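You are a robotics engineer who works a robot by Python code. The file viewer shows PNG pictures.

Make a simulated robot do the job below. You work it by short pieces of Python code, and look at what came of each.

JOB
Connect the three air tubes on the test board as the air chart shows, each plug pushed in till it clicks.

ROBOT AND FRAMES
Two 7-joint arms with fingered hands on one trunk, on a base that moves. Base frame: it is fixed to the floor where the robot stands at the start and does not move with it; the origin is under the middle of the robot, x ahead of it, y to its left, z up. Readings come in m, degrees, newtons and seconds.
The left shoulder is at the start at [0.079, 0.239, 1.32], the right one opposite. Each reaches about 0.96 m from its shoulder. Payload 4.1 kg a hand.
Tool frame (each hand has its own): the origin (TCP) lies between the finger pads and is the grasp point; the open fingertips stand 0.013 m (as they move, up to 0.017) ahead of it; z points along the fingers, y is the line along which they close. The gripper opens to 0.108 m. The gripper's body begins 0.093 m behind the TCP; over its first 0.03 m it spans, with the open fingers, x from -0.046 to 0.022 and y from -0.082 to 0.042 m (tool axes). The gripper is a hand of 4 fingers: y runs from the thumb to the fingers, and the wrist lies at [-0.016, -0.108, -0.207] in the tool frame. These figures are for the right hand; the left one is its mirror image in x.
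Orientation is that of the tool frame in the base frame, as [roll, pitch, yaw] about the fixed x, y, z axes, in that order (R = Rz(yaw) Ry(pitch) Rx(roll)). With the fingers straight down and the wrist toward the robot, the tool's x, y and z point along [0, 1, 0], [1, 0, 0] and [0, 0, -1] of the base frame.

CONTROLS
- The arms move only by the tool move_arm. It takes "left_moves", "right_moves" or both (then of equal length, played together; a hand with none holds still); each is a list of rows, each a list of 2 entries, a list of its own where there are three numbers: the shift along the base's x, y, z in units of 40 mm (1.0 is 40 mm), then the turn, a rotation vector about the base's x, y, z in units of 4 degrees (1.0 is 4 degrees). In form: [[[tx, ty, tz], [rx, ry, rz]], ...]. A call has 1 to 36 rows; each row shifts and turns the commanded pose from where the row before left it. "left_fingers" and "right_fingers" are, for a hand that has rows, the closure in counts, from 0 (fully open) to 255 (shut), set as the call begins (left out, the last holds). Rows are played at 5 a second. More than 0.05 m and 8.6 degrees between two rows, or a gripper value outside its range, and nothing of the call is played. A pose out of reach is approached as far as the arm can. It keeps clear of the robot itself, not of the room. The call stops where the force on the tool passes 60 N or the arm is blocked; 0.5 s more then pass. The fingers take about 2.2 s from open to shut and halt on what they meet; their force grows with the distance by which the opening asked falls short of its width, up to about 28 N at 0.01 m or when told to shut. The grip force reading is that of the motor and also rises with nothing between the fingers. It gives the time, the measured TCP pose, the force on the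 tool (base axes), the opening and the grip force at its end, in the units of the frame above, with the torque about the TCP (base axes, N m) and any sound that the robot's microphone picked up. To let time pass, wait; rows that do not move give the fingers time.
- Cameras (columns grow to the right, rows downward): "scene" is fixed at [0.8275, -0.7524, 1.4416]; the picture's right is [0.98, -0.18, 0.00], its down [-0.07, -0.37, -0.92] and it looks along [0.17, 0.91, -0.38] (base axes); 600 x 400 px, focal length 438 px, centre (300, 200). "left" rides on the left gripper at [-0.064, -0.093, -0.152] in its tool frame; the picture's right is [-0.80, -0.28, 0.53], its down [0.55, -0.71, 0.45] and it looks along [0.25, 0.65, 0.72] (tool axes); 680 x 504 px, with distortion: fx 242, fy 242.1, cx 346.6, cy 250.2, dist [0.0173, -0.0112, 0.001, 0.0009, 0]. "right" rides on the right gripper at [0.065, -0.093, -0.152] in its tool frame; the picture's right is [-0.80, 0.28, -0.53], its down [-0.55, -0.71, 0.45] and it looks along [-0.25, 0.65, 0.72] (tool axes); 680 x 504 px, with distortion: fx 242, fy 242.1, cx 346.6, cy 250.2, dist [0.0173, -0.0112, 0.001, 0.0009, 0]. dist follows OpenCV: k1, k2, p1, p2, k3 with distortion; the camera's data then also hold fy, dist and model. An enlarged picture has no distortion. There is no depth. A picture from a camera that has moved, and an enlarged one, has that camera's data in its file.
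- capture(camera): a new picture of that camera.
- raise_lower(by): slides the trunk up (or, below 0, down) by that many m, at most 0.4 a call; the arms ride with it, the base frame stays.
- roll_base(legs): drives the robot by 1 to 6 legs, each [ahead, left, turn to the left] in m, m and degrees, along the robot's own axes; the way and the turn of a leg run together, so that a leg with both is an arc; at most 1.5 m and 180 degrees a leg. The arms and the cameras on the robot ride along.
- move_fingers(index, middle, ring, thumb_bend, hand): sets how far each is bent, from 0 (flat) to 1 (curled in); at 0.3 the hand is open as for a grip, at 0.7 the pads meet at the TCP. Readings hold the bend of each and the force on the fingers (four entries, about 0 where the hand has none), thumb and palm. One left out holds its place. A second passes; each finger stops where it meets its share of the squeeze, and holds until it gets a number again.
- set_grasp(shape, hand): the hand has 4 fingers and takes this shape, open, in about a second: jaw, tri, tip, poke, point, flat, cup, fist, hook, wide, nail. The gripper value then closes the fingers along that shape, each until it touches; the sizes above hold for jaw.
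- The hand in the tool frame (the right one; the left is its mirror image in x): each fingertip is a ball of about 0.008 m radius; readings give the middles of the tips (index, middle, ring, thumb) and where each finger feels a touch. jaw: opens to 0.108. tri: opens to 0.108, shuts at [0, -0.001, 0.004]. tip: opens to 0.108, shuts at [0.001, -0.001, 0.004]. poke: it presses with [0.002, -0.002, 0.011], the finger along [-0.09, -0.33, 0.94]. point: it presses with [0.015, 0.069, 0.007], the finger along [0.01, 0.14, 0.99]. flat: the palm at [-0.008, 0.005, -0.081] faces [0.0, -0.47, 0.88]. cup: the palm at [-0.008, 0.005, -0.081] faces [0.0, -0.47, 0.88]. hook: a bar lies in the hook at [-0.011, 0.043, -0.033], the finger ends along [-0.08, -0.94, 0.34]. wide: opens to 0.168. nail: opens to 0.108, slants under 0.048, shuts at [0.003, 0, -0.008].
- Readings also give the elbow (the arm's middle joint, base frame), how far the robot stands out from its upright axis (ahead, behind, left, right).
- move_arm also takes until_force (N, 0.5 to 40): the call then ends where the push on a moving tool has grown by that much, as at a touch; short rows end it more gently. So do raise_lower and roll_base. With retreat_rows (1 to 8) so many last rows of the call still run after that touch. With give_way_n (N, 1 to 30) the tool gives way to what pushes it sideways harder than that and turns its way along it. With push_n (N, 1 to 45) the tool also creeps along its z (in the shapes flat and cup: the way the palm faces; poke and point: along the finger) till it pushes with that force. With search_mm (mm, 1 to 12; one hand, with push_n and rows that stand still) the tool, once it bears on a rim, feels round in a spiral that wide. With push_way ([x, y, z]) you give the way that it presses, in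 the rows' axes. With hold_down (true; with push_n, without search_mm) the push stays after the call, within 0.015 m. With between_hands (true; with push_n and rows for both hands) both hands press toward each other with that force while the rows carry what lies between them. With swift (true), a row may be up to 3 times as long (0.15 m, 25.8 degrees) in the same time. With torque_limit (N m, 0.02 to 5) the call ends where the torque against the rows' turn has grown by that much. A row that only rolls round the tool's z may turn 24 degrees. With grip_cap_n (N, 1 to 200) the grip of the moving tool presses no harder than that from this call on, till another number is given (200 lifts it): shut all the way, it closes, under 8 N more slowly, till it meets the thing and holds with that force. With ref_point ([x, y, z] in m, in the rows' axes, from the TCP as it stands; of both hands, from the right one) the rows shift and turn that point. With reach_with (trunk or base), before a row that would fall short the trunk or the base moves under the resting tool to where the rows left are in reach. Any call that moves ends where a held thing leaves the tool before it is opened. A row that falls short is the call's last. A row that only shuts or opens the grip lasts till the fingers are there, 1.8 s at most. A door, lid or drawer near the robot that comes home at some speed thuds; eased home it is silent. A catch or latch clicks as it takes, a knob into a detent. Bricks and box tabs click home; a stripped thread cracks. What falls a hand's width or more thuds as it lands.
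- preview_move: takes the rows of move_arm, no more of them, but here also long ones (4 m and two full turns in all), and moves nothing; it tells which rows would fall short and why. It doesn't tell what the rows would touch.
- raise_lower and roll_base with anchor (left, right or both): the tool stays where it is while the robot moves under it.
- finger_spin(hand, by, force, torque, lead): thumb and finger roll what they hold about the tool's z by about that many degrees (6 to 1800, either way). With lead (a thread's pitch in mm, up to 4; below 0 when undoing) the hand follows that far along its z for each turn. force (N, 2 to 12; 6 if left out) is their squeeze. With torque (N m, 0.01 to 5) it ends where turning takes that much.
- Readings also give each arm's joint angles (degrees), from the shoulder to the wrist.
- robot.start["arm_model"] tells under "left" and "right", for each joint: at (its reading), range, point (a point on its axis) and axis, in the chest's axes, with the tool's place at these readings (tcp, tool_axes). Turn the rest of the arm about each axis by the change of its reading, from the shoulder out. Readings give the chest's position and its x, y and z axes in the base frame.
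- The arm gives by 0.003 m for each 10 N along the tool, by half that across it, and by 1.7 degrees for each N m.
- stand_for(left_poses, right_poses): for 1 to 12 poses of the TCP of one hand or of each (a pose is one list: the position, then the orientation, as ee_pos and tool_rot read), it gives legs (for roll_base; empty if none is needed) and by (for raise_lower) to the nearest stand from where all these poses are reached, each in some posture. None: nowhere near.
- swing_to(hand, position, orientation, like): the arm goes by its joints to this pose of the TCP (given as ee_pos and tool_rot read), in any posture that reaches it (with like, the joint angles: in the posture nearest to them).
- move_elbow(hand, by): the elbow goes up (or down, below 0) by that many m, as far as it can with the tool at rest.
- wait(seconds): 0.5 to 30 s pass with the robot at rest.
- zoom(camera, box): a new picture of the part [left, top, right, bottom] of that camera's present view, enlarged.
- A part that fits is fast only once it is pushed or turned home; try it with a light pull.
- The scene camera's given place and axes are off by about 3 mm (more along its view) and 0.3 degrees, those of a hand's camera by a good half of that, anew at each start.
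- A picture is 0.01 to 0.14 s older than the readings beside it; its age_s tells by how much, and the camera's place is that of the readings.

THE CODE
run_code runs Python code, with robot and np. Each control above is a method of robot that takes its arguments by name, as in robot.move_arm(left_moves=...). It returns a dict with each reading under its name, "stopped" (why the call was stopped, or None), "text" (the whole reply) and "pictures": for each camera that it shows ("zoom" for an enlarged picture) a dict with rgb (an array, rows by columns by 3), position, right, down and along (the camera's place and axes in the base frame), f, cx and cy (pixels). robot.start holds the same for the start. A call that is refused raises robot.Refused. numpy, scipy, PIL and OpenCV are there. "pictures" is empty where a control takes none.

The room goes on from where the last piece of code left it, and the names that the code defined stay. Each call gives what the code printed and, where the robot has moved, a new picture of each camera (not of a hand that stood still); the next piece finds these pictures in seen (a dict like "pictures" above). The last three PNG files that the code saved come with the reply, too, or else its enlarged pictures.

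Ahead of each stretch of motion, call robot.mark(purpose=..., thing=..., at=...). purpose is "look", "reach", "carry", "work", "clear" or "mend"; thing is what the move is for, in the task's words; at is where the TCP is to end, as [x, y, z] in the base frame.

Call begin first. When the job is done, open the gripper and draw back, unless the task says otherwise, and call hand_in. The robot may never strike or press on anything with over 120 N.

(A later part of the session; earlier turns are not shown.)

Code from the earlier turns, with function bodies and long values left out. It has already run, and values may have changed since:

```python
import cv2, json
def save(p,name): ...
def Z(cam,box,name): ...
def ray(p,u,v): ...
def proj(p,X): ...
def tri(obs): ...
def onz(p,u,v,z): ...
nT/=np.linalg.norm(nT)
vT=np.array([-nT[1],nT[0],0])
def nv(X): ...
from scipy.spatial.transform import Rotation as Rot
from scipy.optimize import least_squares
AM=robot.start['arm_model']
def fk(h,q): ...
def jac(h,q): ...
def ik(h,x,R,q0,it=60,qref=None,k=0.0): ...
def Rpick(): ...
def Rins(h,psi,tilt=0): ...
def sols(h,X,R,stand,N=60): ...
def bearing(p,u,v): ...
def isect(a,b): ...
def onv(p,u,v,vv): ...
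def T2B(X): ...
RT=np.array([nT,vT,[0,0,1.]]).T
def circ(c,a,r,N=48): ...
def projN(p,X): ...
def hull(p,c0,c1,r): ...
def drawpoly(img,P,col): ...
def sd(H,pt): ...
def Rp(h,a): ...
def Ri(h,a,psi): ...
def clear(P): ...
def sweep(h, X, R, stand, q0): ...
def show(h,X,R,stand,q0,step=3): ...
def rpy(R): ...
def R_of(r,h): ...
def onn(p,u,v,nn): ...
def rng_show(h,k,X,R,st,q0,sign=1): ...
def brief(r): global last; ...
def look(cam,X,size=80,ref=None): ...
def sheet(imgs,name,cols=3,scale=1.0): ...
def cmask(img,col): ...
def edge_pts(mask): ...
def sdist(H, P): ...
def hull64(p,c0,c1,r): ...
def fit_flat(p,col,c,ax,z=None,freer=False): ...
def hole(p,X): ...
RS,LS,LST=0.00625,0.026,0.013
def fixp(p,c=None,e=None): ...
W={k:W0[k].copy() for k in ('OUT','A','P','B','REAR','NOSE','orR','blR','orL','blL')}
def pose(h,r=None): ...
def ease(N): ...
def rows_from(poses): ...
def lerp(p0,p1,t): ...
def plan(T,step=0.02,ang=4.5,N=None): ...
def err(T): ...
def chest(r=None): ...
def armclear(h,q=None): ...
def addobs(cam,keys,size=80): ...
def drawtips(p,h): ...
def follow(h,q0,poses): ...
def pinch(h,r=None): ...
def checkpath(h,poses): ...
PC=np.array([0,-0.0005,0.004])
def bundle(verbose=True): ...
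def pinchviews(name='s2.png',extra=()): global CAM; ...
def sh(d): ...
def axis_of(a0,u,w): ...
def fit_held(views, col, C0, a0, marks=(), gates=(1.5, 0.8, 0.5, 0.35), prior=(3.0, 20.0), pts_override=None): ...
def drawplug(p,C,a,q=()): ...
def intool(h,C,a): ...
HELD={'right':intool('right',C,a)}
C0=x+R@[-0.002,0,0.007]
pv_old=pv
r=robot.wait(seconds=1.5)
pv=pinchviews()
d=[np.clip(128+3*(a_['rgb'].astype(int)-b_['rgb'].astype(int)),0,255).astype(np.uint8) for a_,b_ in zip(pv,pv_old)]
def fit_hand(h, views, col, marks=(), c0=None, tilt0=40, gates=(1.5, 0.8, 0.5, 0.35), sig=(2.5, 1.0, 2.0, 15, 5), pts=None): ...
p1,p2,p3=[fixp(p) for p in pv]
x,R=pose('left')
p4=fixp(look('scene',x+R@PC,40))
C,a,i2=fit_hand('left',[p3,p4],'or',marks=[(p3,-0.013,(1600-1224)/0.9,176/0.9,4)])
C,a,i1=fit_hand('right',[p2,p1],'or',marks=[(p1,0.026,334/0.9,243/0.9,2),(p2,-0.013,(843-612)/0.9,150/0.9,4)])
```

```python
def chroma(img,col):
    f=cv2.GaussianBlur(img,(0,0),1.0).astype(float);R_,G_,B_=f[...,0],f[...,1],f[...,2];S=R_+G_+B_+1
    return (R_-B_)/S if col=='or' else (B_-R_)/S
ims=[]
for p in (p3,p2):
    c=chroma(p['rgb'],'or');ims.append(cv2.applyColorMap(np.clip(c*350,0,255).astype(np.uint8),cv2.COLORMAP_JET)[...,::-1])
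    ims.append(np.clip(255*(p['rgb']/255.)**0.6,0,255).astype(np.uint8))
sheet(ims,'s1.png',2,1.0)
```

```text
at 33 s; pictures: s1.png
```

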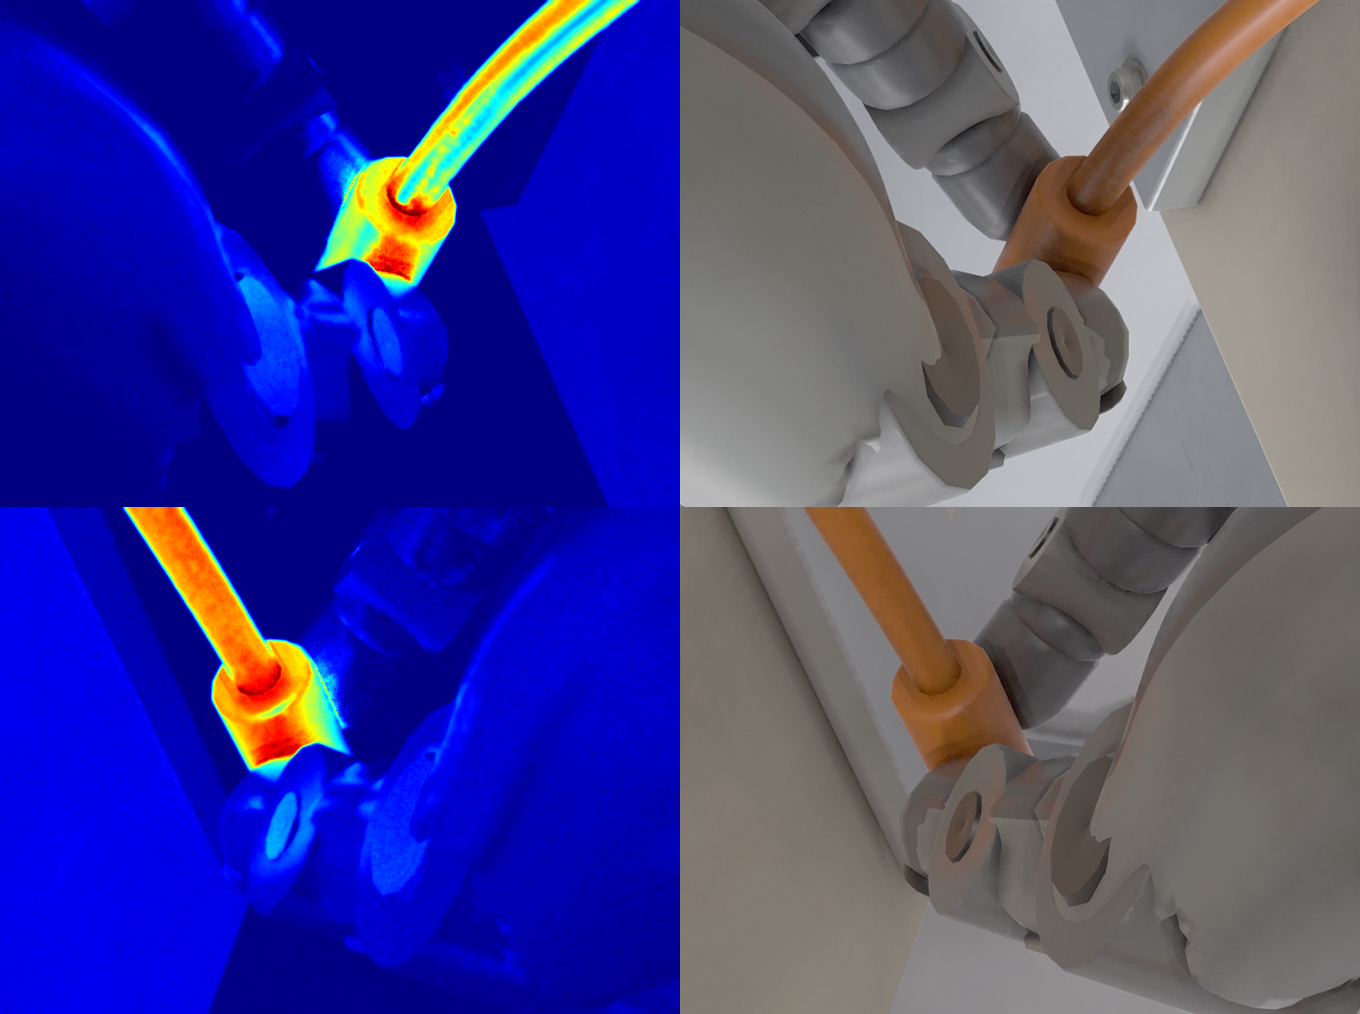

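```python
def fit_multi(h,views,col,marks=(),tilts=(20,28,36,44,52),pts=None,c0=None,gates=(1.2,0.7,0.4,0.3),sig=(2.5,1.0,2.0,15,4)):
    import io,contextlib
    best=None;Ps=[edge_pts(cmask(p['rgb'],col)) for p in views] if pts is None else pts
    Ps=[P[::2] for P in Ps] if pts is None else Ps
    for t in tilts:
        with contextlib.redirect_stdout(io.StringIO()):
            C,a,ims=fit_hand(h,views,col,marks,c0,t,gates,sig,Ps)
        sc=0
        for p,P in zip(views,Ps):
            if len(P):
                px=p['f']/((C-p['position'])@p['along'])/1000
                sc+=np.exp(-(sdist(hull64(p,C-a*LS/2,C+a*LS/2,RS),P)/px/0.2)**2).sum()/px
        if best is None or sc>best[0]:best=(sc,C,a,ims)
    sc,C,a,ims=best;HELD[h]=intool(h,C,a);return C,a,ims
C,a,i2=fit_multi('left',[p3,p4],'or',marks=[(p3,-0.013,407,193,3)])
C,a,i1=fit_multi('right',[p2,p1],'or',marks=[(p1,0.026,334/0.9,243/0.9,2),(p2,-0.013,260,170,3)])
sheet(i2+i1,'s1.png',2,0.7)
def tilt_of(h):
    d=HELD[h][1];s=1 if h=='right' else -1;return np.degrees(np.arctan2(d[2],-s*d[0]))
def over(h,X,psi,useskew=True):
    # tool pose that stands the held plug upright with its stem tip at X
    c,d=HELD[h];R=RT@Ri(h,tilt_of(h),psi)
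    if useskew:
        dw=R@d;w=np.cross(dw,[0,0,-1.]);R=Rot.from_rotvec(w).as_matrix()@R
    return X-R@(c+d*(LS/2+LST)),R
def arc(h,p1,N,up=0.0,rot_lead=1.0):
    p0=pose(h);out=[]
    for t in ease(N):
        x=p0[0]+t*(p1[0]-p0[0])+np.array([0,0,up*np.sin(np.pi*t)]);out.append((x,lerp(p0,p1,min(1,t*rot_lead))[1]))
    return out
T={'left':over('left',W['A']+[0,0,0.028]-0.04*nT+0.015*vT,45,False),'right':over('right',W['REAR']+[0,0,0.028]-0.04*nT-0.015*vT,40,False)}
PATH={h:arc(h,T[h],24,0.008) for h in T}
for h in T:
    qs=checkpath(h,PATH[h]);print(np.round(qs[::4]))
mv={h+'_moves':rows_from(PATH[h]) for h in T}
print(robot.preview_move(**mv)['text'])
```

```text
left plug in tool: centre [-3.3 -1.   7.5] axis [ 0.735 -0.063  0.676] tilt 42.6 skew -3.6
right plug in tool: centre [ 4.2 -0.   7.5] axis [-0.822 -0.009  0.569] tilt 34.7 skew -0.5
left end q [ 24.  -6.  -9.  91. -18. -59.  80.] min clear (0.071, 'rpost')
[[ 31.  13. -42.  83. -26. -94.  27.]
 [ 31.  12. -38.  85. -24. -92.  32.]
 [ 30.   9. -30.  88. -21. -89.  40.]
 [ 29.   5. -23.  91. -19. -84.  51.]
 [ 27.   1. -16.  93. -17. -75.  63.]
 [ 25.  -3. -12.  92. -18. -66.  73.]
 [ 24.  -6.  -9.  91. -18. -59.  80.]]
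   short right 0.0096 [  63.   46.  -75.   96. -164.   65.  -40.]
   short right 0.0209 [  66.   46.  -80.   96. -164.   64.  -31.]
   short right 0.0281 [  70.   45.  -87.   96. -164.   63.  -21.]
   short right 0.0314 [  76.   44.  -95.   96. -164.   63.  -10.]
   short right 0.0304 [  81.   41. -104.   95. -164.   63.   -0.]
   short right 0.0259 [  86.   38. -111.   94. -164.   62.    9.]
right end q [  86.   38. -111.   94. -164.   62.    9.] min clear (0.121, 'panel')
[[  79.   35. -102.   83. -144.   85. -113.]
 [  78.   38.  -98.   85. -143.   82. -106.]
 [  76.   42.  -92.   89. -145.   78.  -93.]
 [  72.   46.  -85.   93. -149.   72.  -75.]
 [  66.   47.  -77.   95. -158.   68.  -56.]
 [  66.   46.  -80.   96. -164.   64.  -31.]
 [  86.   38. -111.   94. -164.   62.    9.]]
every row is in reach
left fingertips at the last pose, as now bent (base frame): [[1.301, 0.402, 0.968], [1.246, 0.423, 1.008], [1.23, 0.431, 0.999], [1.286, 0.384, 0.969]]
right fingertips at the last pose, as now bent (base frame): [[1.343, 0.169, 0.967], [1.294, 0.13, 0.996], [1.281, 0.119, 0.986], [1.323, 0.183, 0.966]]
at 33 s; pictures: scene, s1.png
```

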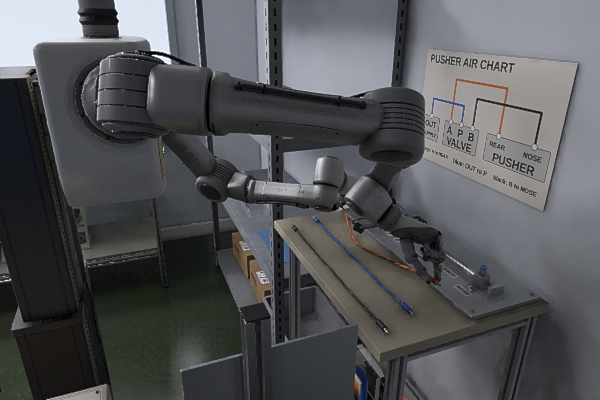

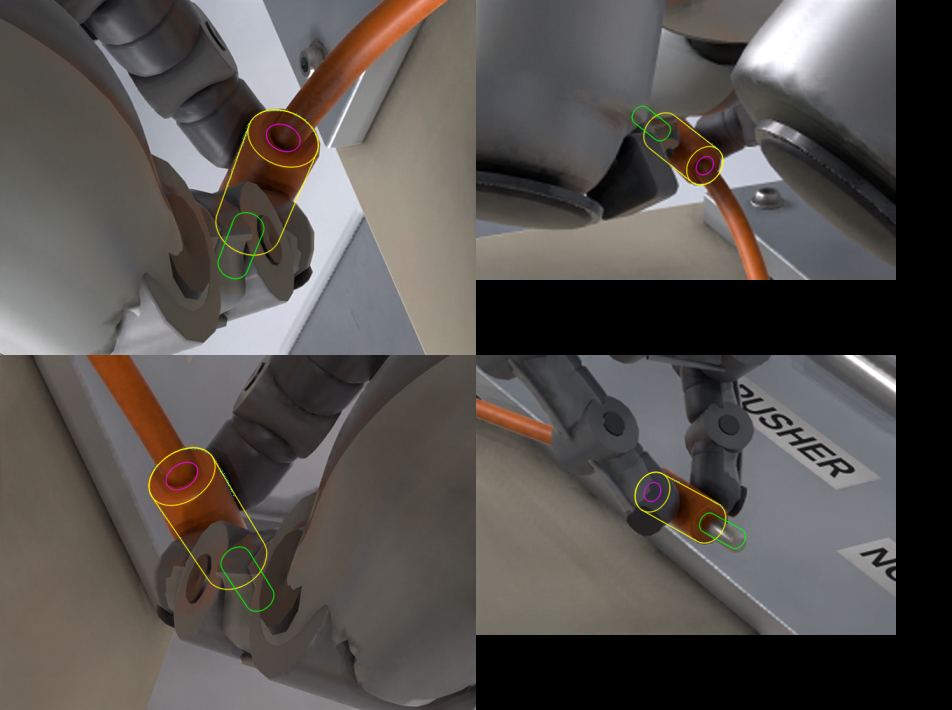

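```python
def ik(h,x,R,q0,it=60,qref=None,k=0.0):
    q=np.array(q0,float);rg=np.array(AM[h]['range'])
    for i in range(it):
        xx,RR,P,J=jac(h,q)
        e=np.r_[x-xx,0.3*Rot.from_matrix(R@RR.T).as_rotvec()];J=J.copy();J[3:]*=0.3
        if np.linalg.norm(e)<1e-5:break
        for _ in range(3):
            dq=J.T@np.linalg.solve(J@J.T+1e-5*np.eye(6),e)
            sat=((q<=rg[:,0]+1e-6)&(dq<0))|((q>=rg[:,1]-1e-6)&(dq>0))
            if not sat.any():break
            J[:,sat]=0
        s=np.abs(dq).max()
        if s>0.3:dq*=0.3/s
        q=np.clip(q+np.degrees(dq),rg[:,0],rg[:,1])
    xx,RR,P,_=fk(h,q)
    return q,np.linalg.norm(x-xx)+0.3*np.linalg.norm(Rot.from_matrix(R@RR.T).as_rotvec()),P
HELD['left']=(np.array([-0.0036,-0.0003,0.0074]),np.array([np.cos(np.radians(40)),0,np.sin(np.radians(40))]))
T={'left':over('left',W['A']+[0,0,0.026]-0.03*nT+0.012*vT,45,False),'right':over('right',W['REAR']+[0,0,0.026]-0.03*nT-0.012*vT,28,False)}
PATH={h:arc(h,T[h],26,0.012) for h in T}
for h in T:
    qs=checkpath(h,PATH[h]);print(np.round(qs[::5]))
mv={h+'_moves':rows_from(PATH[h]) for h in T}
pr=robot.preview_move(**mv)['text'];print(pr[:80])
if pr.startswith('every row'):
    r=robot.move_arm(**mv);brief(r);err(T)
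    pv=pinchviews()
```

```text
left end q [ 24.  -7.  -8.  89. -18. -55.  81.] min clear (0.071, 'rpost')
[[ 31.  13. -42.  83. -26. -94.  27.]
 [ 31.  11. -36.  85. -23. -92.  33.]
 [ 30.   8. -28.  89. -20. -87.  43.]
 [ 28.   3. -19.  92. -17. -79.  57.]
 [ 25.  -2. -13.  92. -17. -66.  71.]
 [ 24.  -6.  -9.  90. -18. -56.  80.]]
right end q [  77.   36.  -96.   90. -164.   75.   -0.] min clear (0.124, 'table')
[[  79.   35. -102.   83. -144.   85. -113.]
 [  78.   38.  -98.   85. -144.   83. -103.]
 [  76.   42.  -90.   89. -147.   81.  -84.]
 [  70.   43.  -82.   93. -155.   78.  -60.]
 [  67.   41.  -79.   93. -164.   77.  -34.]
 [  76.   37.  -95.   90. -164.   75.   -3.]]
every row is in reach
left fingertips at the last pose, as now bent (base frame)
t 36.7 stopped: stopped in row 15 (right hand): the held thing left the tool; the commanded pose is now the measured one | base [0.5742, 0.1381, 11.4] chest z 1.3181
  left nv [1.3039 0.1868 0.9461] q [31.3, 13.2, -31.7, 92.1, -12.2, -85.3, 59.7] elb [0.893 0.316 1.01 ]
     F [0.3, 0.3, -1.3] T [0.01, 0.01, 0.01] w 0.0062 gf 6.5 ff [6.0, 0.1, 0.0, 0.1, 6.0, 0.1] tips [-0.0017, 0.0113, 0.0039] [-0.0008, -0.0122, 0.0029]
  right nv [ 1.3042 -0.1548  0.9463] q [73.3, 42.9, -85.7, 91.4, -151.3, 79.3, -70.5] elb [ 1.028 -0.37   1.28 ]
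     F [0.0, -0.1, 0.6] T [0.01, 0.01, 0.0] w 0.0 gf 3.3 ff [0.0, 0.0, 0.0, 0.1, 0.1, 0.0] tips [0.0014, 0.0064, 0.0047] [0.0013, -0.0094, 0.0034]
  + left_touch : [[-0.0012, 0.0065, 0.006], None, None, [-0.0019, -0.006, 0.005]]
  + left joints allow a turn about the tool's z of : [240.0, -130.0]
  + right joints allow a turn about the tool's z of : [310.0, -140.0]
  + heard : thud
  + stopped in row 15 (right hand) : the held thing left the tool; the commanded pose is now the measured one
  err left [-47.4  56.  -22.1] mm [ 46.35  19.17 -17.37] deg
  err right [-44.6 -69.  -19.1] mm [-45.92  27.6   22.79] deg
at 38 s; pictures: scene, right, left, s2.png
```

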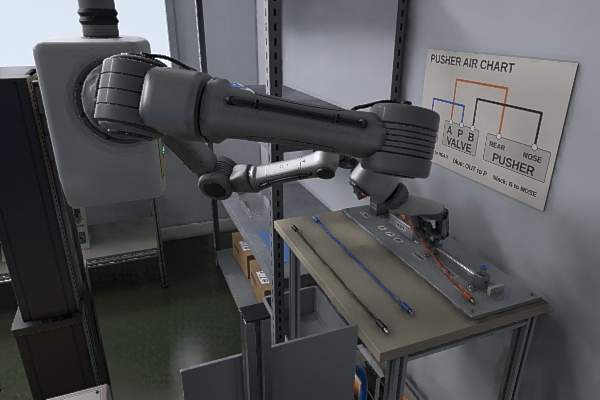

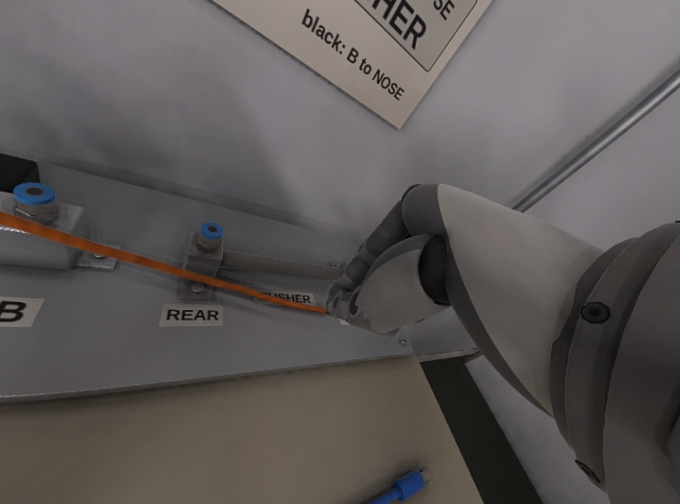

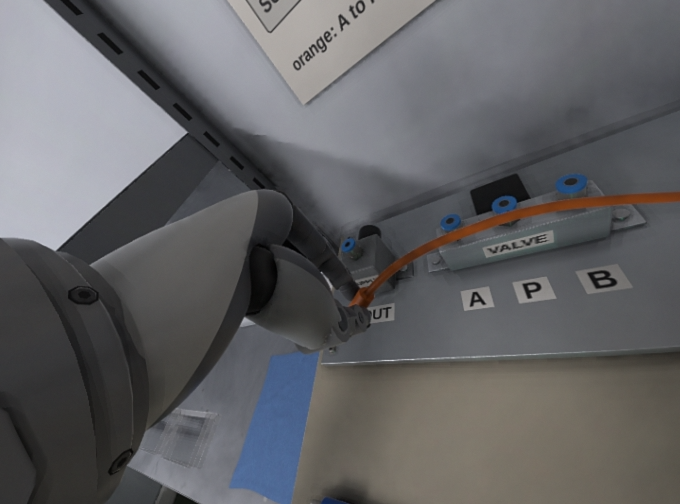

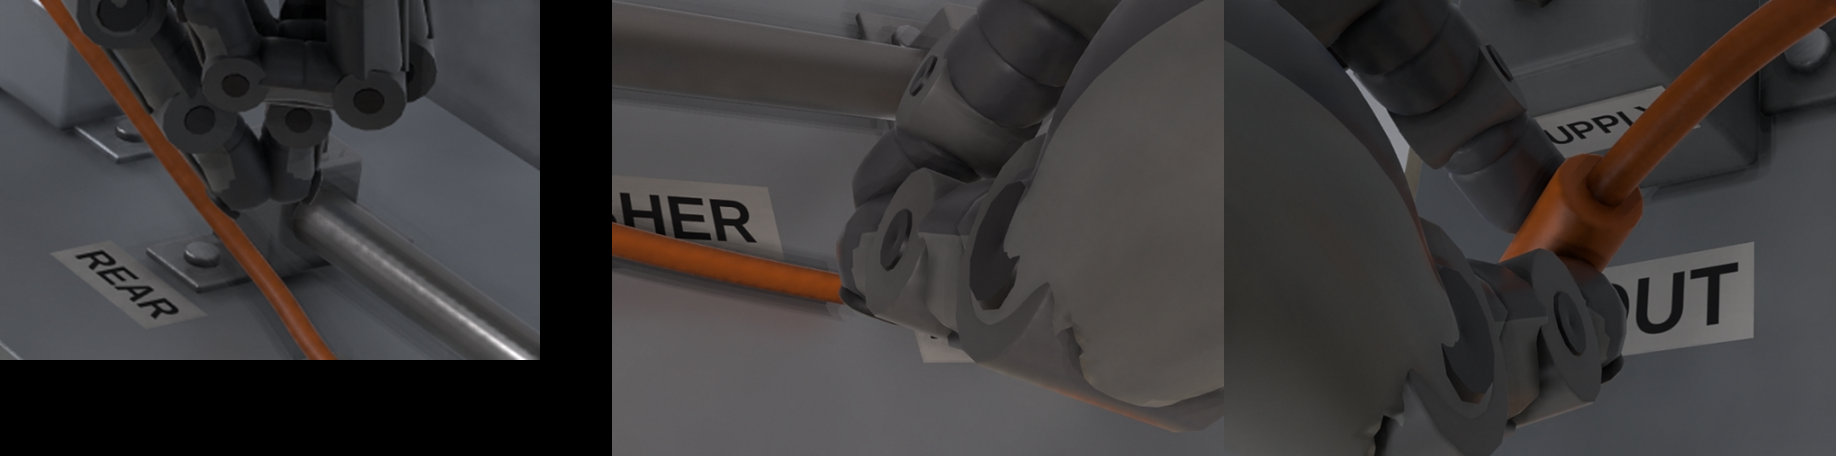

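```python
za2=Z('scene',[360,180,540,320],'s1.png')
zb2=Z('scene',[445,275,500,315],'s2.png')
p3=fixp(pv[2])
C,a,i2=fit_multi('left',[p3],'or',marks=[(p3,-0.013,(1612-1224)/0.9,186/0.9,5)])
sheet(i2,'s3.png',1)
print(nv(a))
```

```text
left plug in tool: centre [-4.7 -0.2  7.9] axis [0.704 0.146 0.695] tilt 44.6 skew 8.4
[-0.0093  0.7438 -0.6683]
at 40 s; pictures: s1.png, s2.png, s3.png
```

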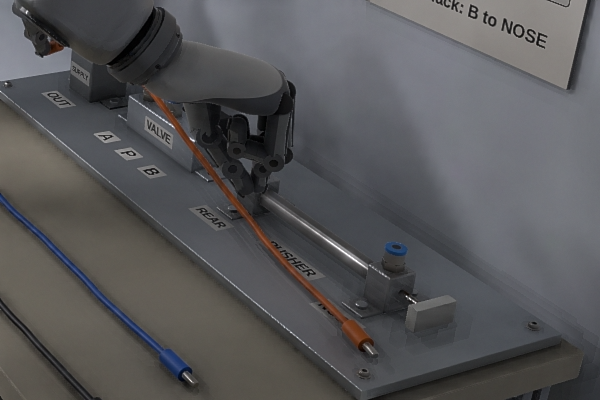

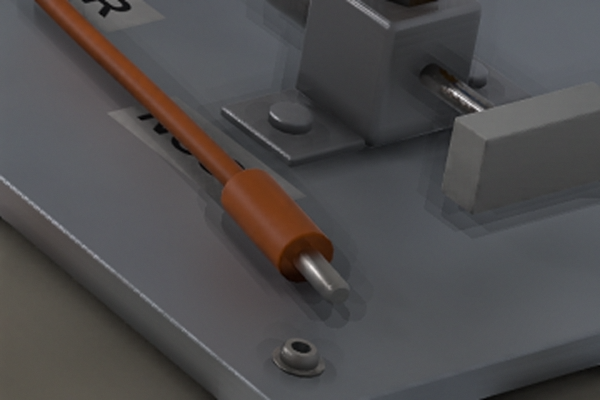

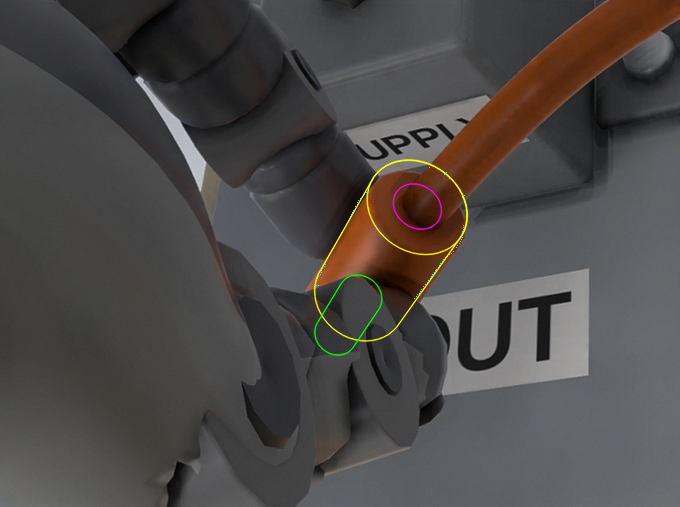

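```python
def fullview(cam):
    p=dict(robot.capture(camera=cam)['pictures'][cam]);p['cam']=cam;return fixp(p)
def projD(p,X):
    d=X-np.array(p['position']);z=d@np.array(p['along']);zz=np.where(z>0.01,z,np.nan)
    x=d@np.array(p['right'])/zz;y=d@np.array(p['down'])/zz
    if p.get('dist') is not None:
        k1,k2,p1_,p2_,k3=p['dist'];r2=x*x+y*y;f=np.where(r2<4,1+k1*r2+k2*r2*r2,np.nan)
        x,y=x*f+2*p1_*x*y+p2_*(r2+2*x*x),y*f+p1_*(r2+2*y*y)+2*p2_*x*y
    return np.c_[p['cx']+p['f']*x,p['cy']+p.get('fy',p['f'])*y]
def inmask(p,m,X):
    uv=projD(p,X);ok=np.isfinite(uv).all(1);uv=np.nan_to_num(uv).astype(int)
    ok&=(uv[:,0]>=0)&(uv[:,0]<m.shape[1])&(uv[:,1]>=0)&(uv[:,1]<m.shape[0])
    o=np.zeros(len(X),bool);o[ok]=m[uv[ok,1],uv[ok,0]];return o
za2['cam']='scene'
vs=[fixp(za2),fullview('left'),fullview('right')]
G=np.stack(np.meshgrid(np.arange(1.22,1.42,0.002),np.arange(-0.32,0.22,0.01),np.arange(0.85,1.05,0.002),indexing='ij'),-1).reshape(-1,3)
GB=G@RT.T
cnt=sum(inmask(p,chroma(p['rgb'],'or')>0.25,GB).astype(int) for p in vs)
Gs=G[cnt>=2]
for v in np.unique(Gs[:,1])[::2]:
    g=Gs[Gs[:,1]==v];print(round(v,2),len(g),np.round(np.median(g,0),3),np.round(np.ptp(g,axis=0),3))
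zb2['cam']='scene';pf=fixp(zb2)
for zz in (0.862,0.864,0.866):
    C,a,dim,img=fit_flat(pf,'or',onz(pf,277,225,zz),-vT,zz);print(nv(C),nv(a))
sheet([img],'s1.png',1)
print(nv(pose('right')[1][:,1]),nv(pose('right')[1][:,2]))
```

```text
-0.2 12 [ 1.345 -0.2    0.856] [0.01  0.    0.012]
-0.18 26 [ 1.338 -0.18   0.866] [0.024 0.    0.026]
-0.16 46 [ 1.34  -0.16   0.868] [0.038 0.    0.044]
-0.14 69 [ 1.34  -0.14   0.874] [0.054 0.    0.066]
-0.12 81 [ 1.344 -0.12   0.878] [0.056 0.    0.066]
-0.1 80 [ 1.348 -0.1    0.877] [0.07  0.    0.086]
-0.08 92 [ 1.35 -0.08  0.88] [0.068 0.    0.086]
-0.06 104 [ 1.349 -0.06   0.889] [0.098 0.    0.124]
-0.04 109 [ 1.35  -0.04   0.894] [0.094 0.    0.12 ]
-0.02 136 [ 1.352 -0.02   0.898] [0.092 0.    0.116]
0.0 142 [1.354 0.    0.902] [0.084 0.    0.106]
0.02 131 [1.364 0.02  0.898] [0.08  0.    0.096]
0.04 122 [1.374 0.04  0.893] [0.074 0.    0.088]
0.06 107 [1.382 0.06  0.89 ] [0.064 0.    0.076]
0.08 61 [1.4   0.08  0.874] [0.052 0.    0.064]
0.17 16 [1.304 0.17  0.946] [0.01  0.    0.006]
0.19 20 [1.313 0.19  0.934] [0.012 0.    0.006]
[ 1.3293 -0.27    0.862 ] [-0.2454 -0.9694  0.    ]
[ 1.327  -0.2721  0.864 ] [-0.2467 -0.9691  0.    ]
[ 1.3248 -0.2742  0.866 ] [-0.2484 -0.9687  0.    ]
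[ 0.8356 -0.4858  0.2567] [ 0.2532 -0.0741 -0.9646]
at 40 s; pictures: s1.png
```

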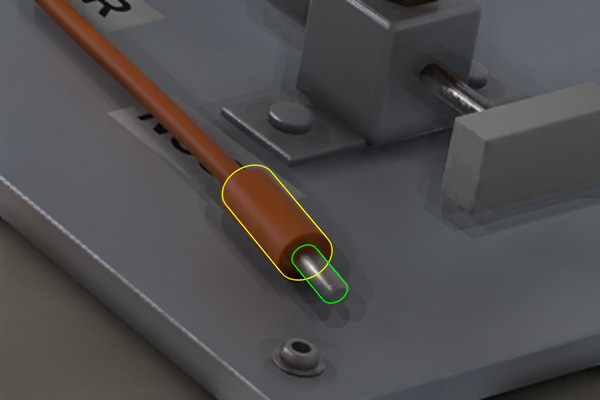

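```python
Wp=onz(pf,277,225,0.864);Wp=fit_flat(pf,'or',Wp,-vT,0.864)[0]
robot.mark(purpose='mend',thing='orange tube, right plug',at=[float(x) for x in Wp])
r=robot.set_grasp(shape='nail',hand='right');brief(r)
Ry=Rot.from_euler('z',-12,degrees=True).as_matrix()
T={'right':(Wp+[0,0,0.055],RT@Ry@Rp('right',35))}
PATH={'right':arc('right',T['right'],14,0.01)}
qs=checkpath('right',PATH['right'])
mv={'right_moves':rows_from(PATH['right'])}
pr=robot.preview_move(**mv)['text'];print(pr[:300])
if pr.startswith('every row'):
    r=robot.move_arm(**mv,right_fingers=200);brief(r);err(T)
    pv=pinchviews()
```

```text
t 40.8 stopped: None | base [0.5742, 0.1381, 11.4] chest z 1.3181
  left nv [1.3039 0.1869 0.9463] q [31.3, 13.2, -31.7, 92.1, -12.1, -85.3, 59.7] elb [0.893 0.316 1.01 ]
     F [0.0, 0.3, -0.3] T [0.0, 0.04, 0.02] w 0.0058 gf 6.2 ff [6.2, 0.1, 0.0, 0.1, 5.8, 0.0] tips [-0.0017, 0.0113, 0.0039] [-0.0008, -0.0122, 0.0029]
  right nv [ 1.3043 -0.1548  0.9466] q [73.3, 42.9, -85.7, 91.4, -151.3, 79.4, -70.5] elb [ 1.028 -0.37   1.28 ]
     F [-0.2, -0.4, 0.5] T [0.03, 0.0, -0.01] w 0.1008 gf 0.0 ff [0.0, 0.1, 0.0, 0.0, 0.0, 0.0] tips [0.0, 0.0556, 0.0046] [-0.0073, -0.0551, 0.0047]
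  + left_touch : [[-0.0021, 0.0065, 0.0058], None, None, [-0.0024, -0.0059, 0.0051]]
right end q [  77.   39.  -95.   67. -136.   75. -118.] min clear (0.157, 'table')
every row is in reach
right fingertips at the last pose, as now bent (base frame): [[1.414, -0.011, 0.916], [1.35, 0.013, 0.966], [1.347, 0.004, 0.983], [1.293, -0.015, 0.921]]
t 44.5 stopped: None | base [0.5742, 0.1381, 11.4] chest z 1.3181
  left nv [1.3038 0.1869 0.9463] q [31.3, 13.3, -31.7, 92.2, -12.2, -85.4, 59.7] elb [0.893 0.316 1.01 ]
     F [0.6, 0.1, 0.3] T [0.03, -0.02, -0.01] w 0.0055 gf 6.1 ff [6.3, 0.0, 0.0, 0.0, 6.0, 0.1] tips [-0.0017, 0.0113, 0.0039] [-0.0014, -0.0117, 0.0031]
  right nv [ 1.3258 -0.2733  0.9172] q [77.7, 38.8, -96.0, 67.1, -135.7, 74.4, -117.8] elb [ 1.041 -0.34   1.291]
     F [-0.2, 0.0, 0.3] T [0.02, -0.02, 0.0] w 0.0238 gf 0.1 ff [0.0, 0.0, 0.0, 0.0, 0.1, 0.1] tips [0.0019, 0.0197, -0.0083] [0.0, -0.0205, -0.0087]
  + left_touch : [[-0.0023, 0.0057, 0.0054], None, None, [-0.0023, -0.0059, 0.0049]]
  + right joints allow a turn about the tool's z of : [70.0, -40.0]
  err right [-1.3 -1.2 -1.8] mm [-0.1   0.02  0.16] deg
at 45 s; pictures: scene, right, s2.png
```

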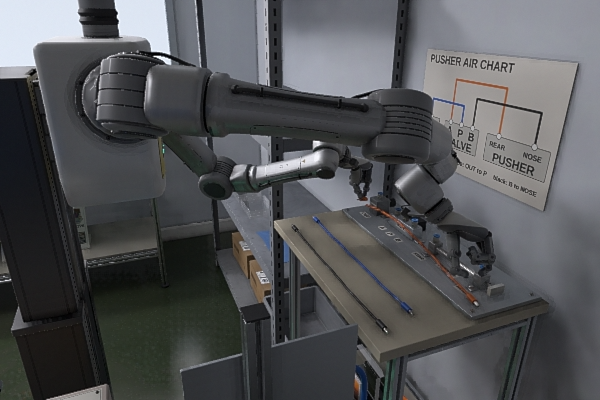

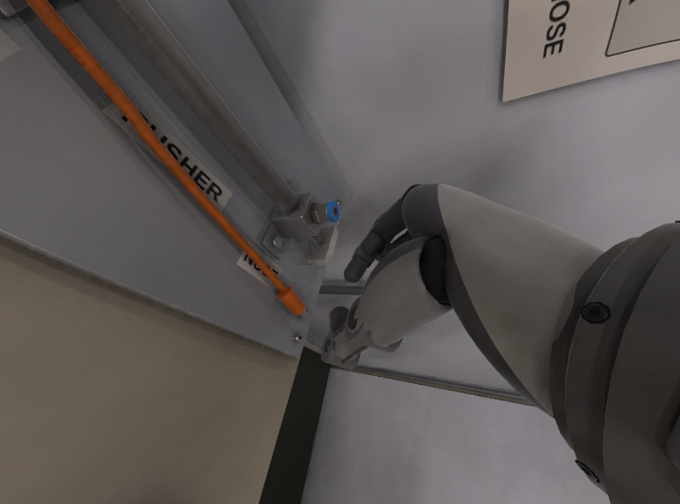

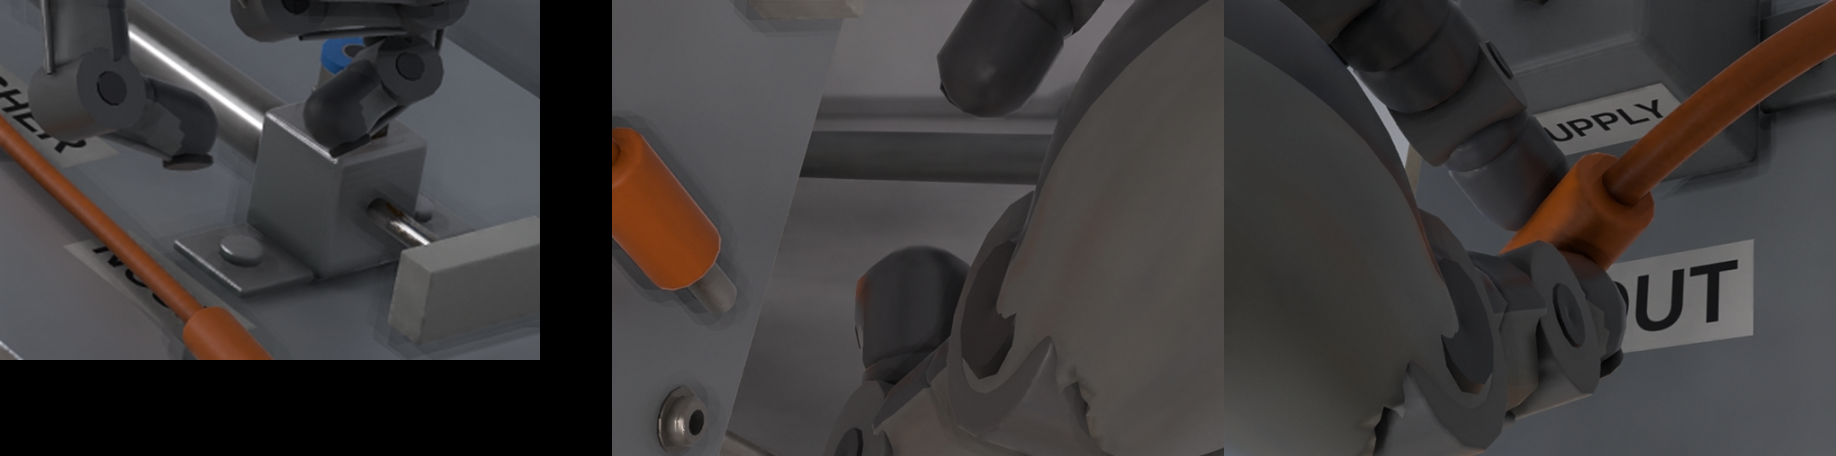

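```python
x,R=pose('right')
pn=fixp(look('scene',x+R@[0,0,-0.008],45));pr2=fixp(look('right',x+R@[0,0,-0.008],100))
def gam(img,g=0.6): return np.clip(255*(img/255.)**g,0,255).astype(np.uint8)
ims=[]
for p in (pn,pr2):
    img=gam(p['rgb'])
    for t in (last['right_fingertips'][0],last['right_fingertips'][3]):
        X=x+R@np.array(t);drawpoly(img,projN(p,circ(X,X-p['position'],0.008)),(255,255,0))
        for ax,col in ((0,(255,0,0)),(1,(0,255,0)),(2,(0,128,255))):
            e=np.zeros(3);e[ax]=0.01*(-np.sign(t[1]) if ax==1 else 1);drawpoly(img,projN(p,np.array([X,X+R@e])),col)
    ims.append(cv2.resize(img,None,fx=1.4,fy=1.4))
sheet(ims,'s1.png',2)
q1=fixp(look('scene',Wp,45));q2=fixp(look('right',Wp,80))
C,a,ims=fit_held([q1,q2],'or',Wp,T2B([-0.24,-0.97,0]),gates=(2.5,1.5,0.8,0.4))
print(nv(C),nv(a));Wp,ap=C,a
x,R=pose('left');p3=fixp(pv[2]);p4=fixp(look('scene',x+R@PC,40))
C,a,i2=fit_multi('left',[p3,p4],'or',tilts=(10,18,26,34),marks=[(p3,-0.013,(1622-1224)/0.9,190/0.9,5)]);print(nv(a))
sheet(ims+i2,'s2.png',2,0.9)
print(robot.capture(camera='scene')['text'][-100:])
```

```text
[ 1.327  -0.2719  0.863 ] [-0.2459 -0.9622 -0.1171]
left plug in tool: centre [-1.7 -0.5 10.3] axis [ 0.929 -0.006  0.369] tilt 21.6 skew -0.3
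[-0.2865  0.8807 -0.3771]
taken
at 51 s; pictures: s1.png, s2.png
```

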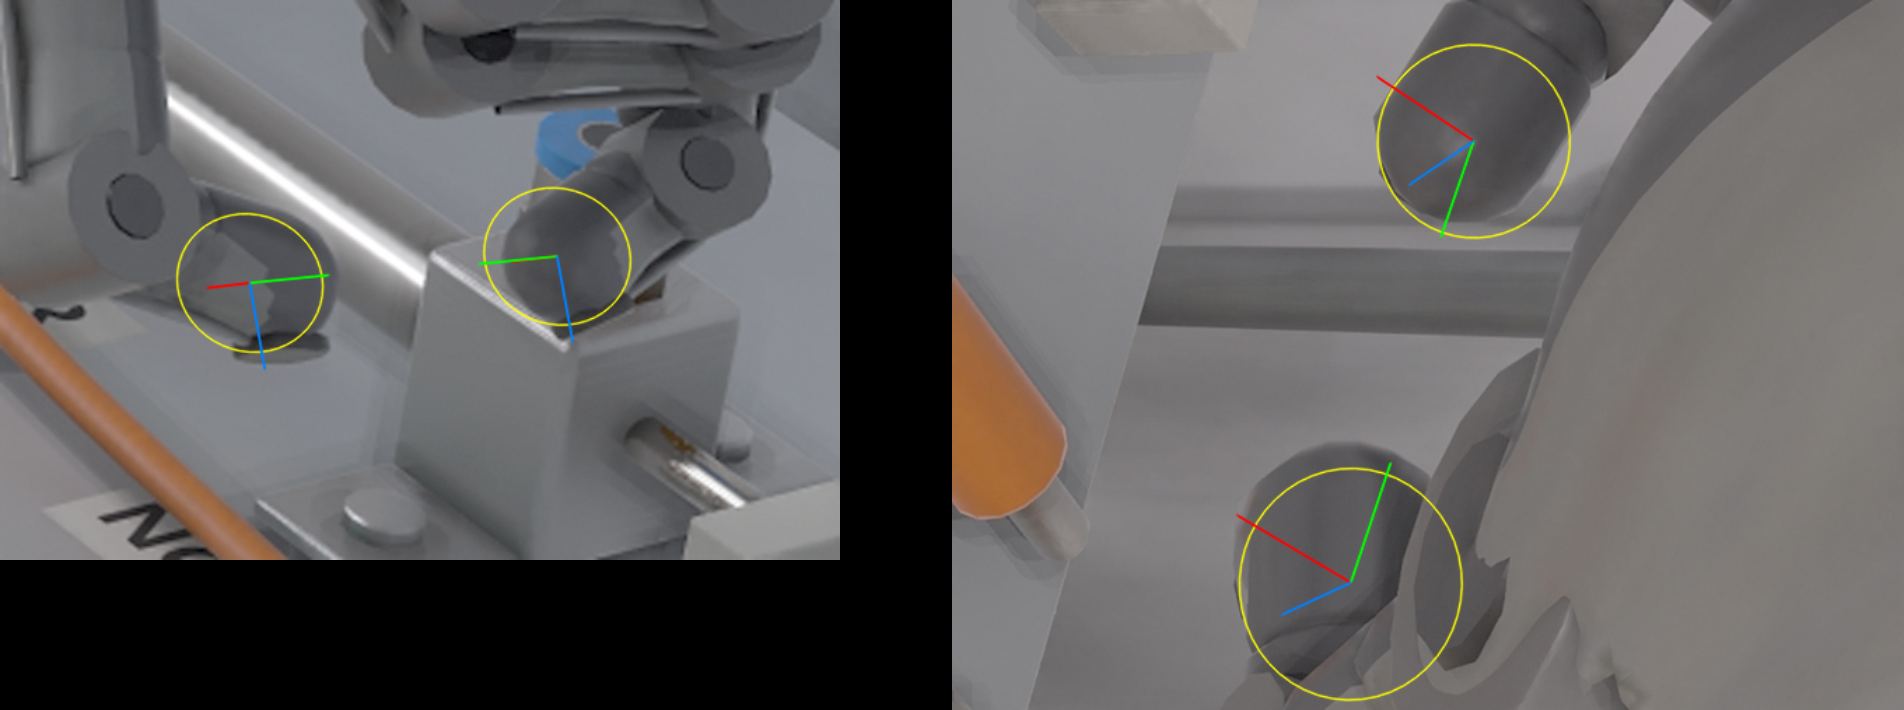

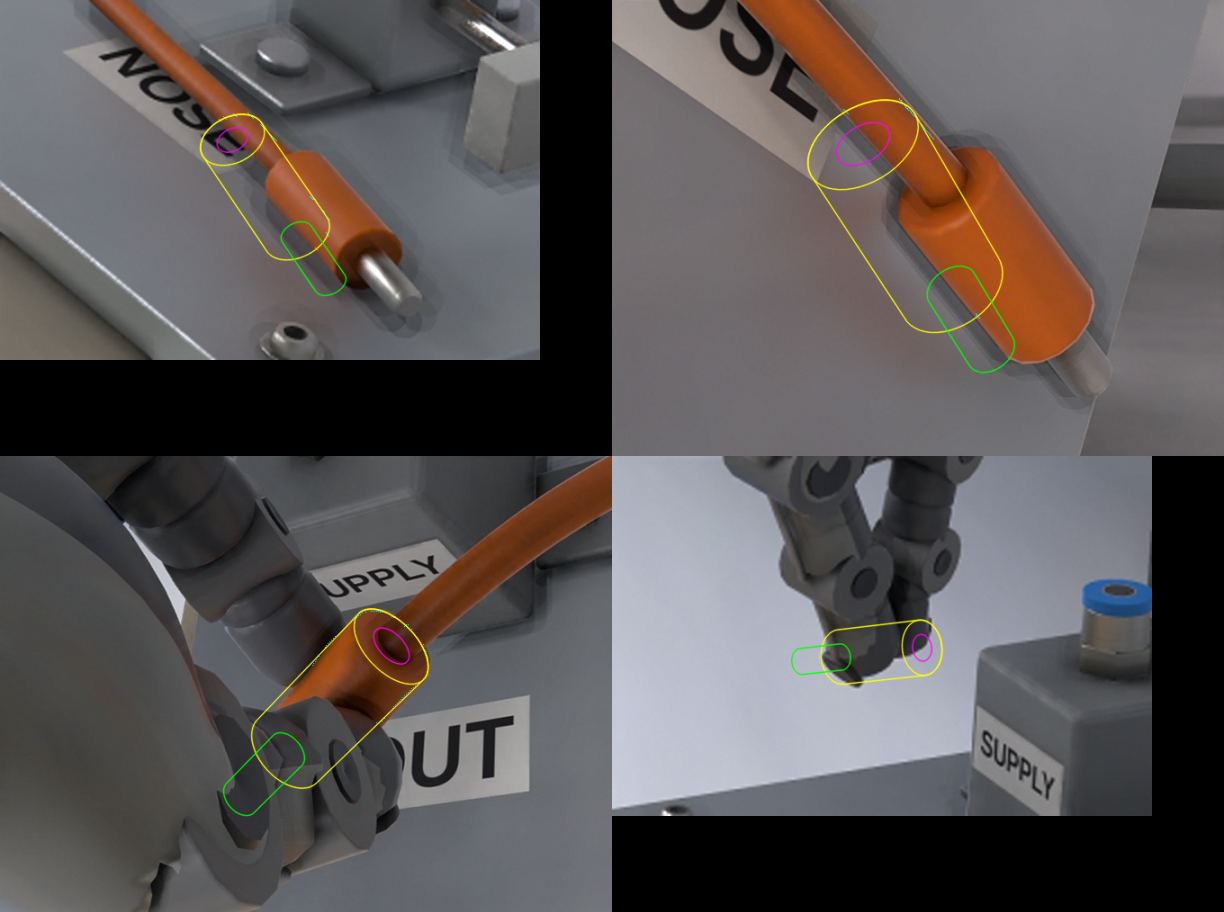

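```python
r=robot.wait(seconds=0.5);brief(r)
CAM={c:robot.capture(camera=c)['pictures'][c] for c in ('scene','left','right')}
za2=Z('scene',[330,170,540,320],'s1.png')
sheet([CAM['left']['rgb'],CAM['right']['rgb']],'s2.png',2)
```

```text
t 53.9 stopped: None | base [0.5742, 0.1381, 11.4] chest z 1.3181
  left nv [1.3039 0.1869 0.9463] q [31.3, 13.3, -31.7, 92.2, -12.1, -85.4, 59.7] elb [0.893 0.316 1.01 ]
     F [0.5, 0.4, 1.0] T [0.02, 0.0, 0.0] w 0.0 gf 14.2 ff [0.0, 0.0, 0.0, 0.0, 0.1, 0.0] tips [-0.0021, 0.0052, 0.0046] [-0.0008, -0.008, 0.0052]
  right nv [ 1.3258 -0.2733  0.9172] q [77.7, 38.8, -96.0, 67.1, -135.7, 74.4, -117.8] elb [ 1.041 -0.34   1.291]
     F [0.2, 0.2, -0.4] T [0.02, -0.02, 0.01] w 0.0238 gf 0.0 ff [0.1, 0.1, 0.0, 0.0, 0.0, 0.0] tips [0.0019, 0.0197, -0.0083] [0.0, -0.0205, -0.0087]
  + left_mean force : [-0.05, -0.01, 0.01]
  + right_mean force : [0.06, -0.26, -0.34]
at 55 s; pictures: scene, left, s1.png, s2.png
```

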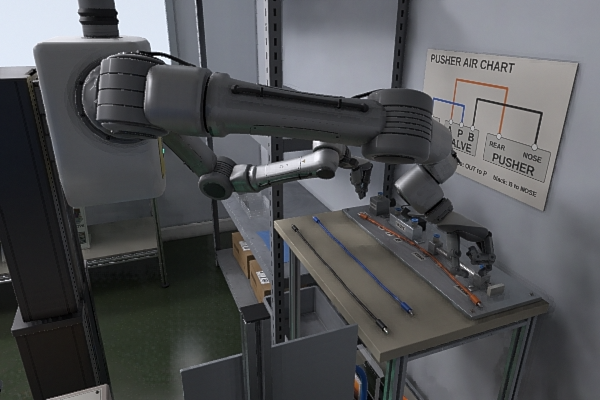

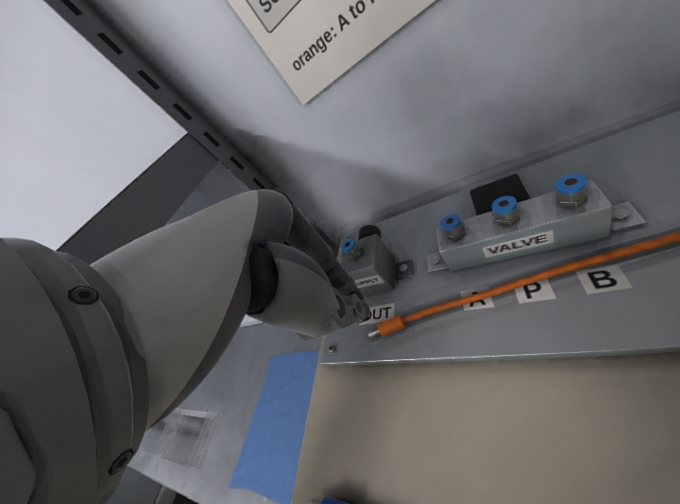

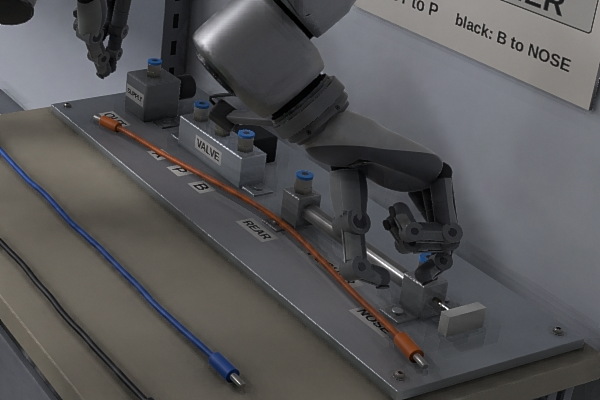

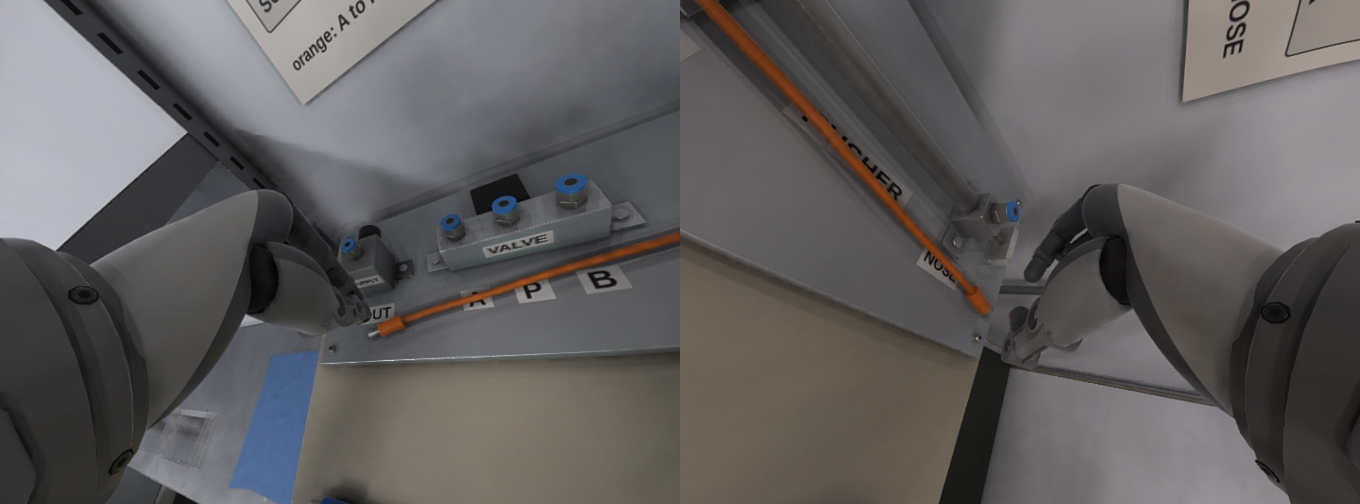

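```python
def find_plug(views,col,guess,ax,z):
    # flat fits in each view for a start, then one fit in space
    Cs=[];As=[]
    for p in views:
        C,a,_,_=fit_flat(p,col,guess,ax,z);Cs.append(C);As.append(a);print('   flat',nv(C),np.round(nv(a),3))
    C0=np.mean(Cs,0);a0=np.mean(As,0)
    if len(views)>1: C0=tri([(p,*projN(p,C[None])[0]) for p,C in zip(views,Cs)])[0]
    C,a,ims=fit_held(views,col,C0,a0/np.linalg.norm(a0),gates=(1.0,0.6,0.4))
    print('   ->',nv(C),np.round(nv(a),3));return C,a,ims
gR=onz(fixp(dict(za2,cam='scene')),407,345,0.864);gL=onz(fixp(dict(za2,cam='scene')),112,122,0.864)
CR,aR,i1=find_plug([fixp(look('scene',gR,45)),fixp(look('right',gR,80))],'or',gR,-vT,0.864)
CL,aL,i2=find_plug([fixp(look('scene',gL,40)),fixp(look('left',gL,80))],'or',gL,vT,0.864)
sheet(i1+i2,'s1.png',2,0.8)
ims=addobs('left',['OUT','A','P','B'],70)+addobs('right',['NOSE'],70);sheet(ims,'s2.png',5,0.4)
bundle()
```

```text
flat [ 1.3299 -0.285   0.864 ] [-0.167 -0.986  0.   ]
   flat [ 1.3293 -0.2878  0.864 ] [-0.21  -0.978  0.   ]
   -> [ 1.3286 -0.2865  0.8651] [-0.17  -0.985 -0.04 ]
   flat [1.322 0.198 0.864] [-0.032  0.999  0.   ]
   flat [1.318  0.1938 0.864 ] [-0.263  0.965  0.   ]
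   -> [1.3173 0.1925 0.8662] [-0.167  0.984 -0.063]
left OUT miss px [ 6.1 12.2]
left A miss px [ 5.6 15. ]
left P miss px [ 5.8 18.3]
left B miss px [ 5.6 21.9]
right NOSE miss px [-11.8  -4.8]
rms 0.4008812698532814 max 2.2856337398970212
scene [ 1.66  0.52  3.84 -0.1   0.03 -0.06]
left [ 0.48 -1.85 -0.34  0.15 -0.06  0.02]
right [-0.24  0.92 -0.08  0.07  0.06 -0.02]
OUT [1.3873 0.2153 0.9278] [1.4 1.  1. ]
A [1.3871 0.1123 0.9137] [1.3 0.9 0.9]
P [1.3869 0.0702 0.9137] [1.3 0.9 0.9]
B [1.3868 0.0282 0.9137] [1.3 1.  0.9]
REAR [ 1.3867 -0.0699  0.9119] [1.3 1.1 0.9]
NOSE [ 1.3863 -0.24    0.9119] [1.4 1.1 0.9]
orR [ 1.2607 -0.234   0.8551] [1.3 1.1 0.9]
blR [ 1.1794 -0.2434  0.8552] [1.2 1.1 0.9]
orL [1.2584 0.2519 0.8551] [1.2 1.1 0.9]
blL [1.1784 0.2435 0.8551] [1.2 1.  0.9]
at 60 s; pictures: s1.png, s2.png
```

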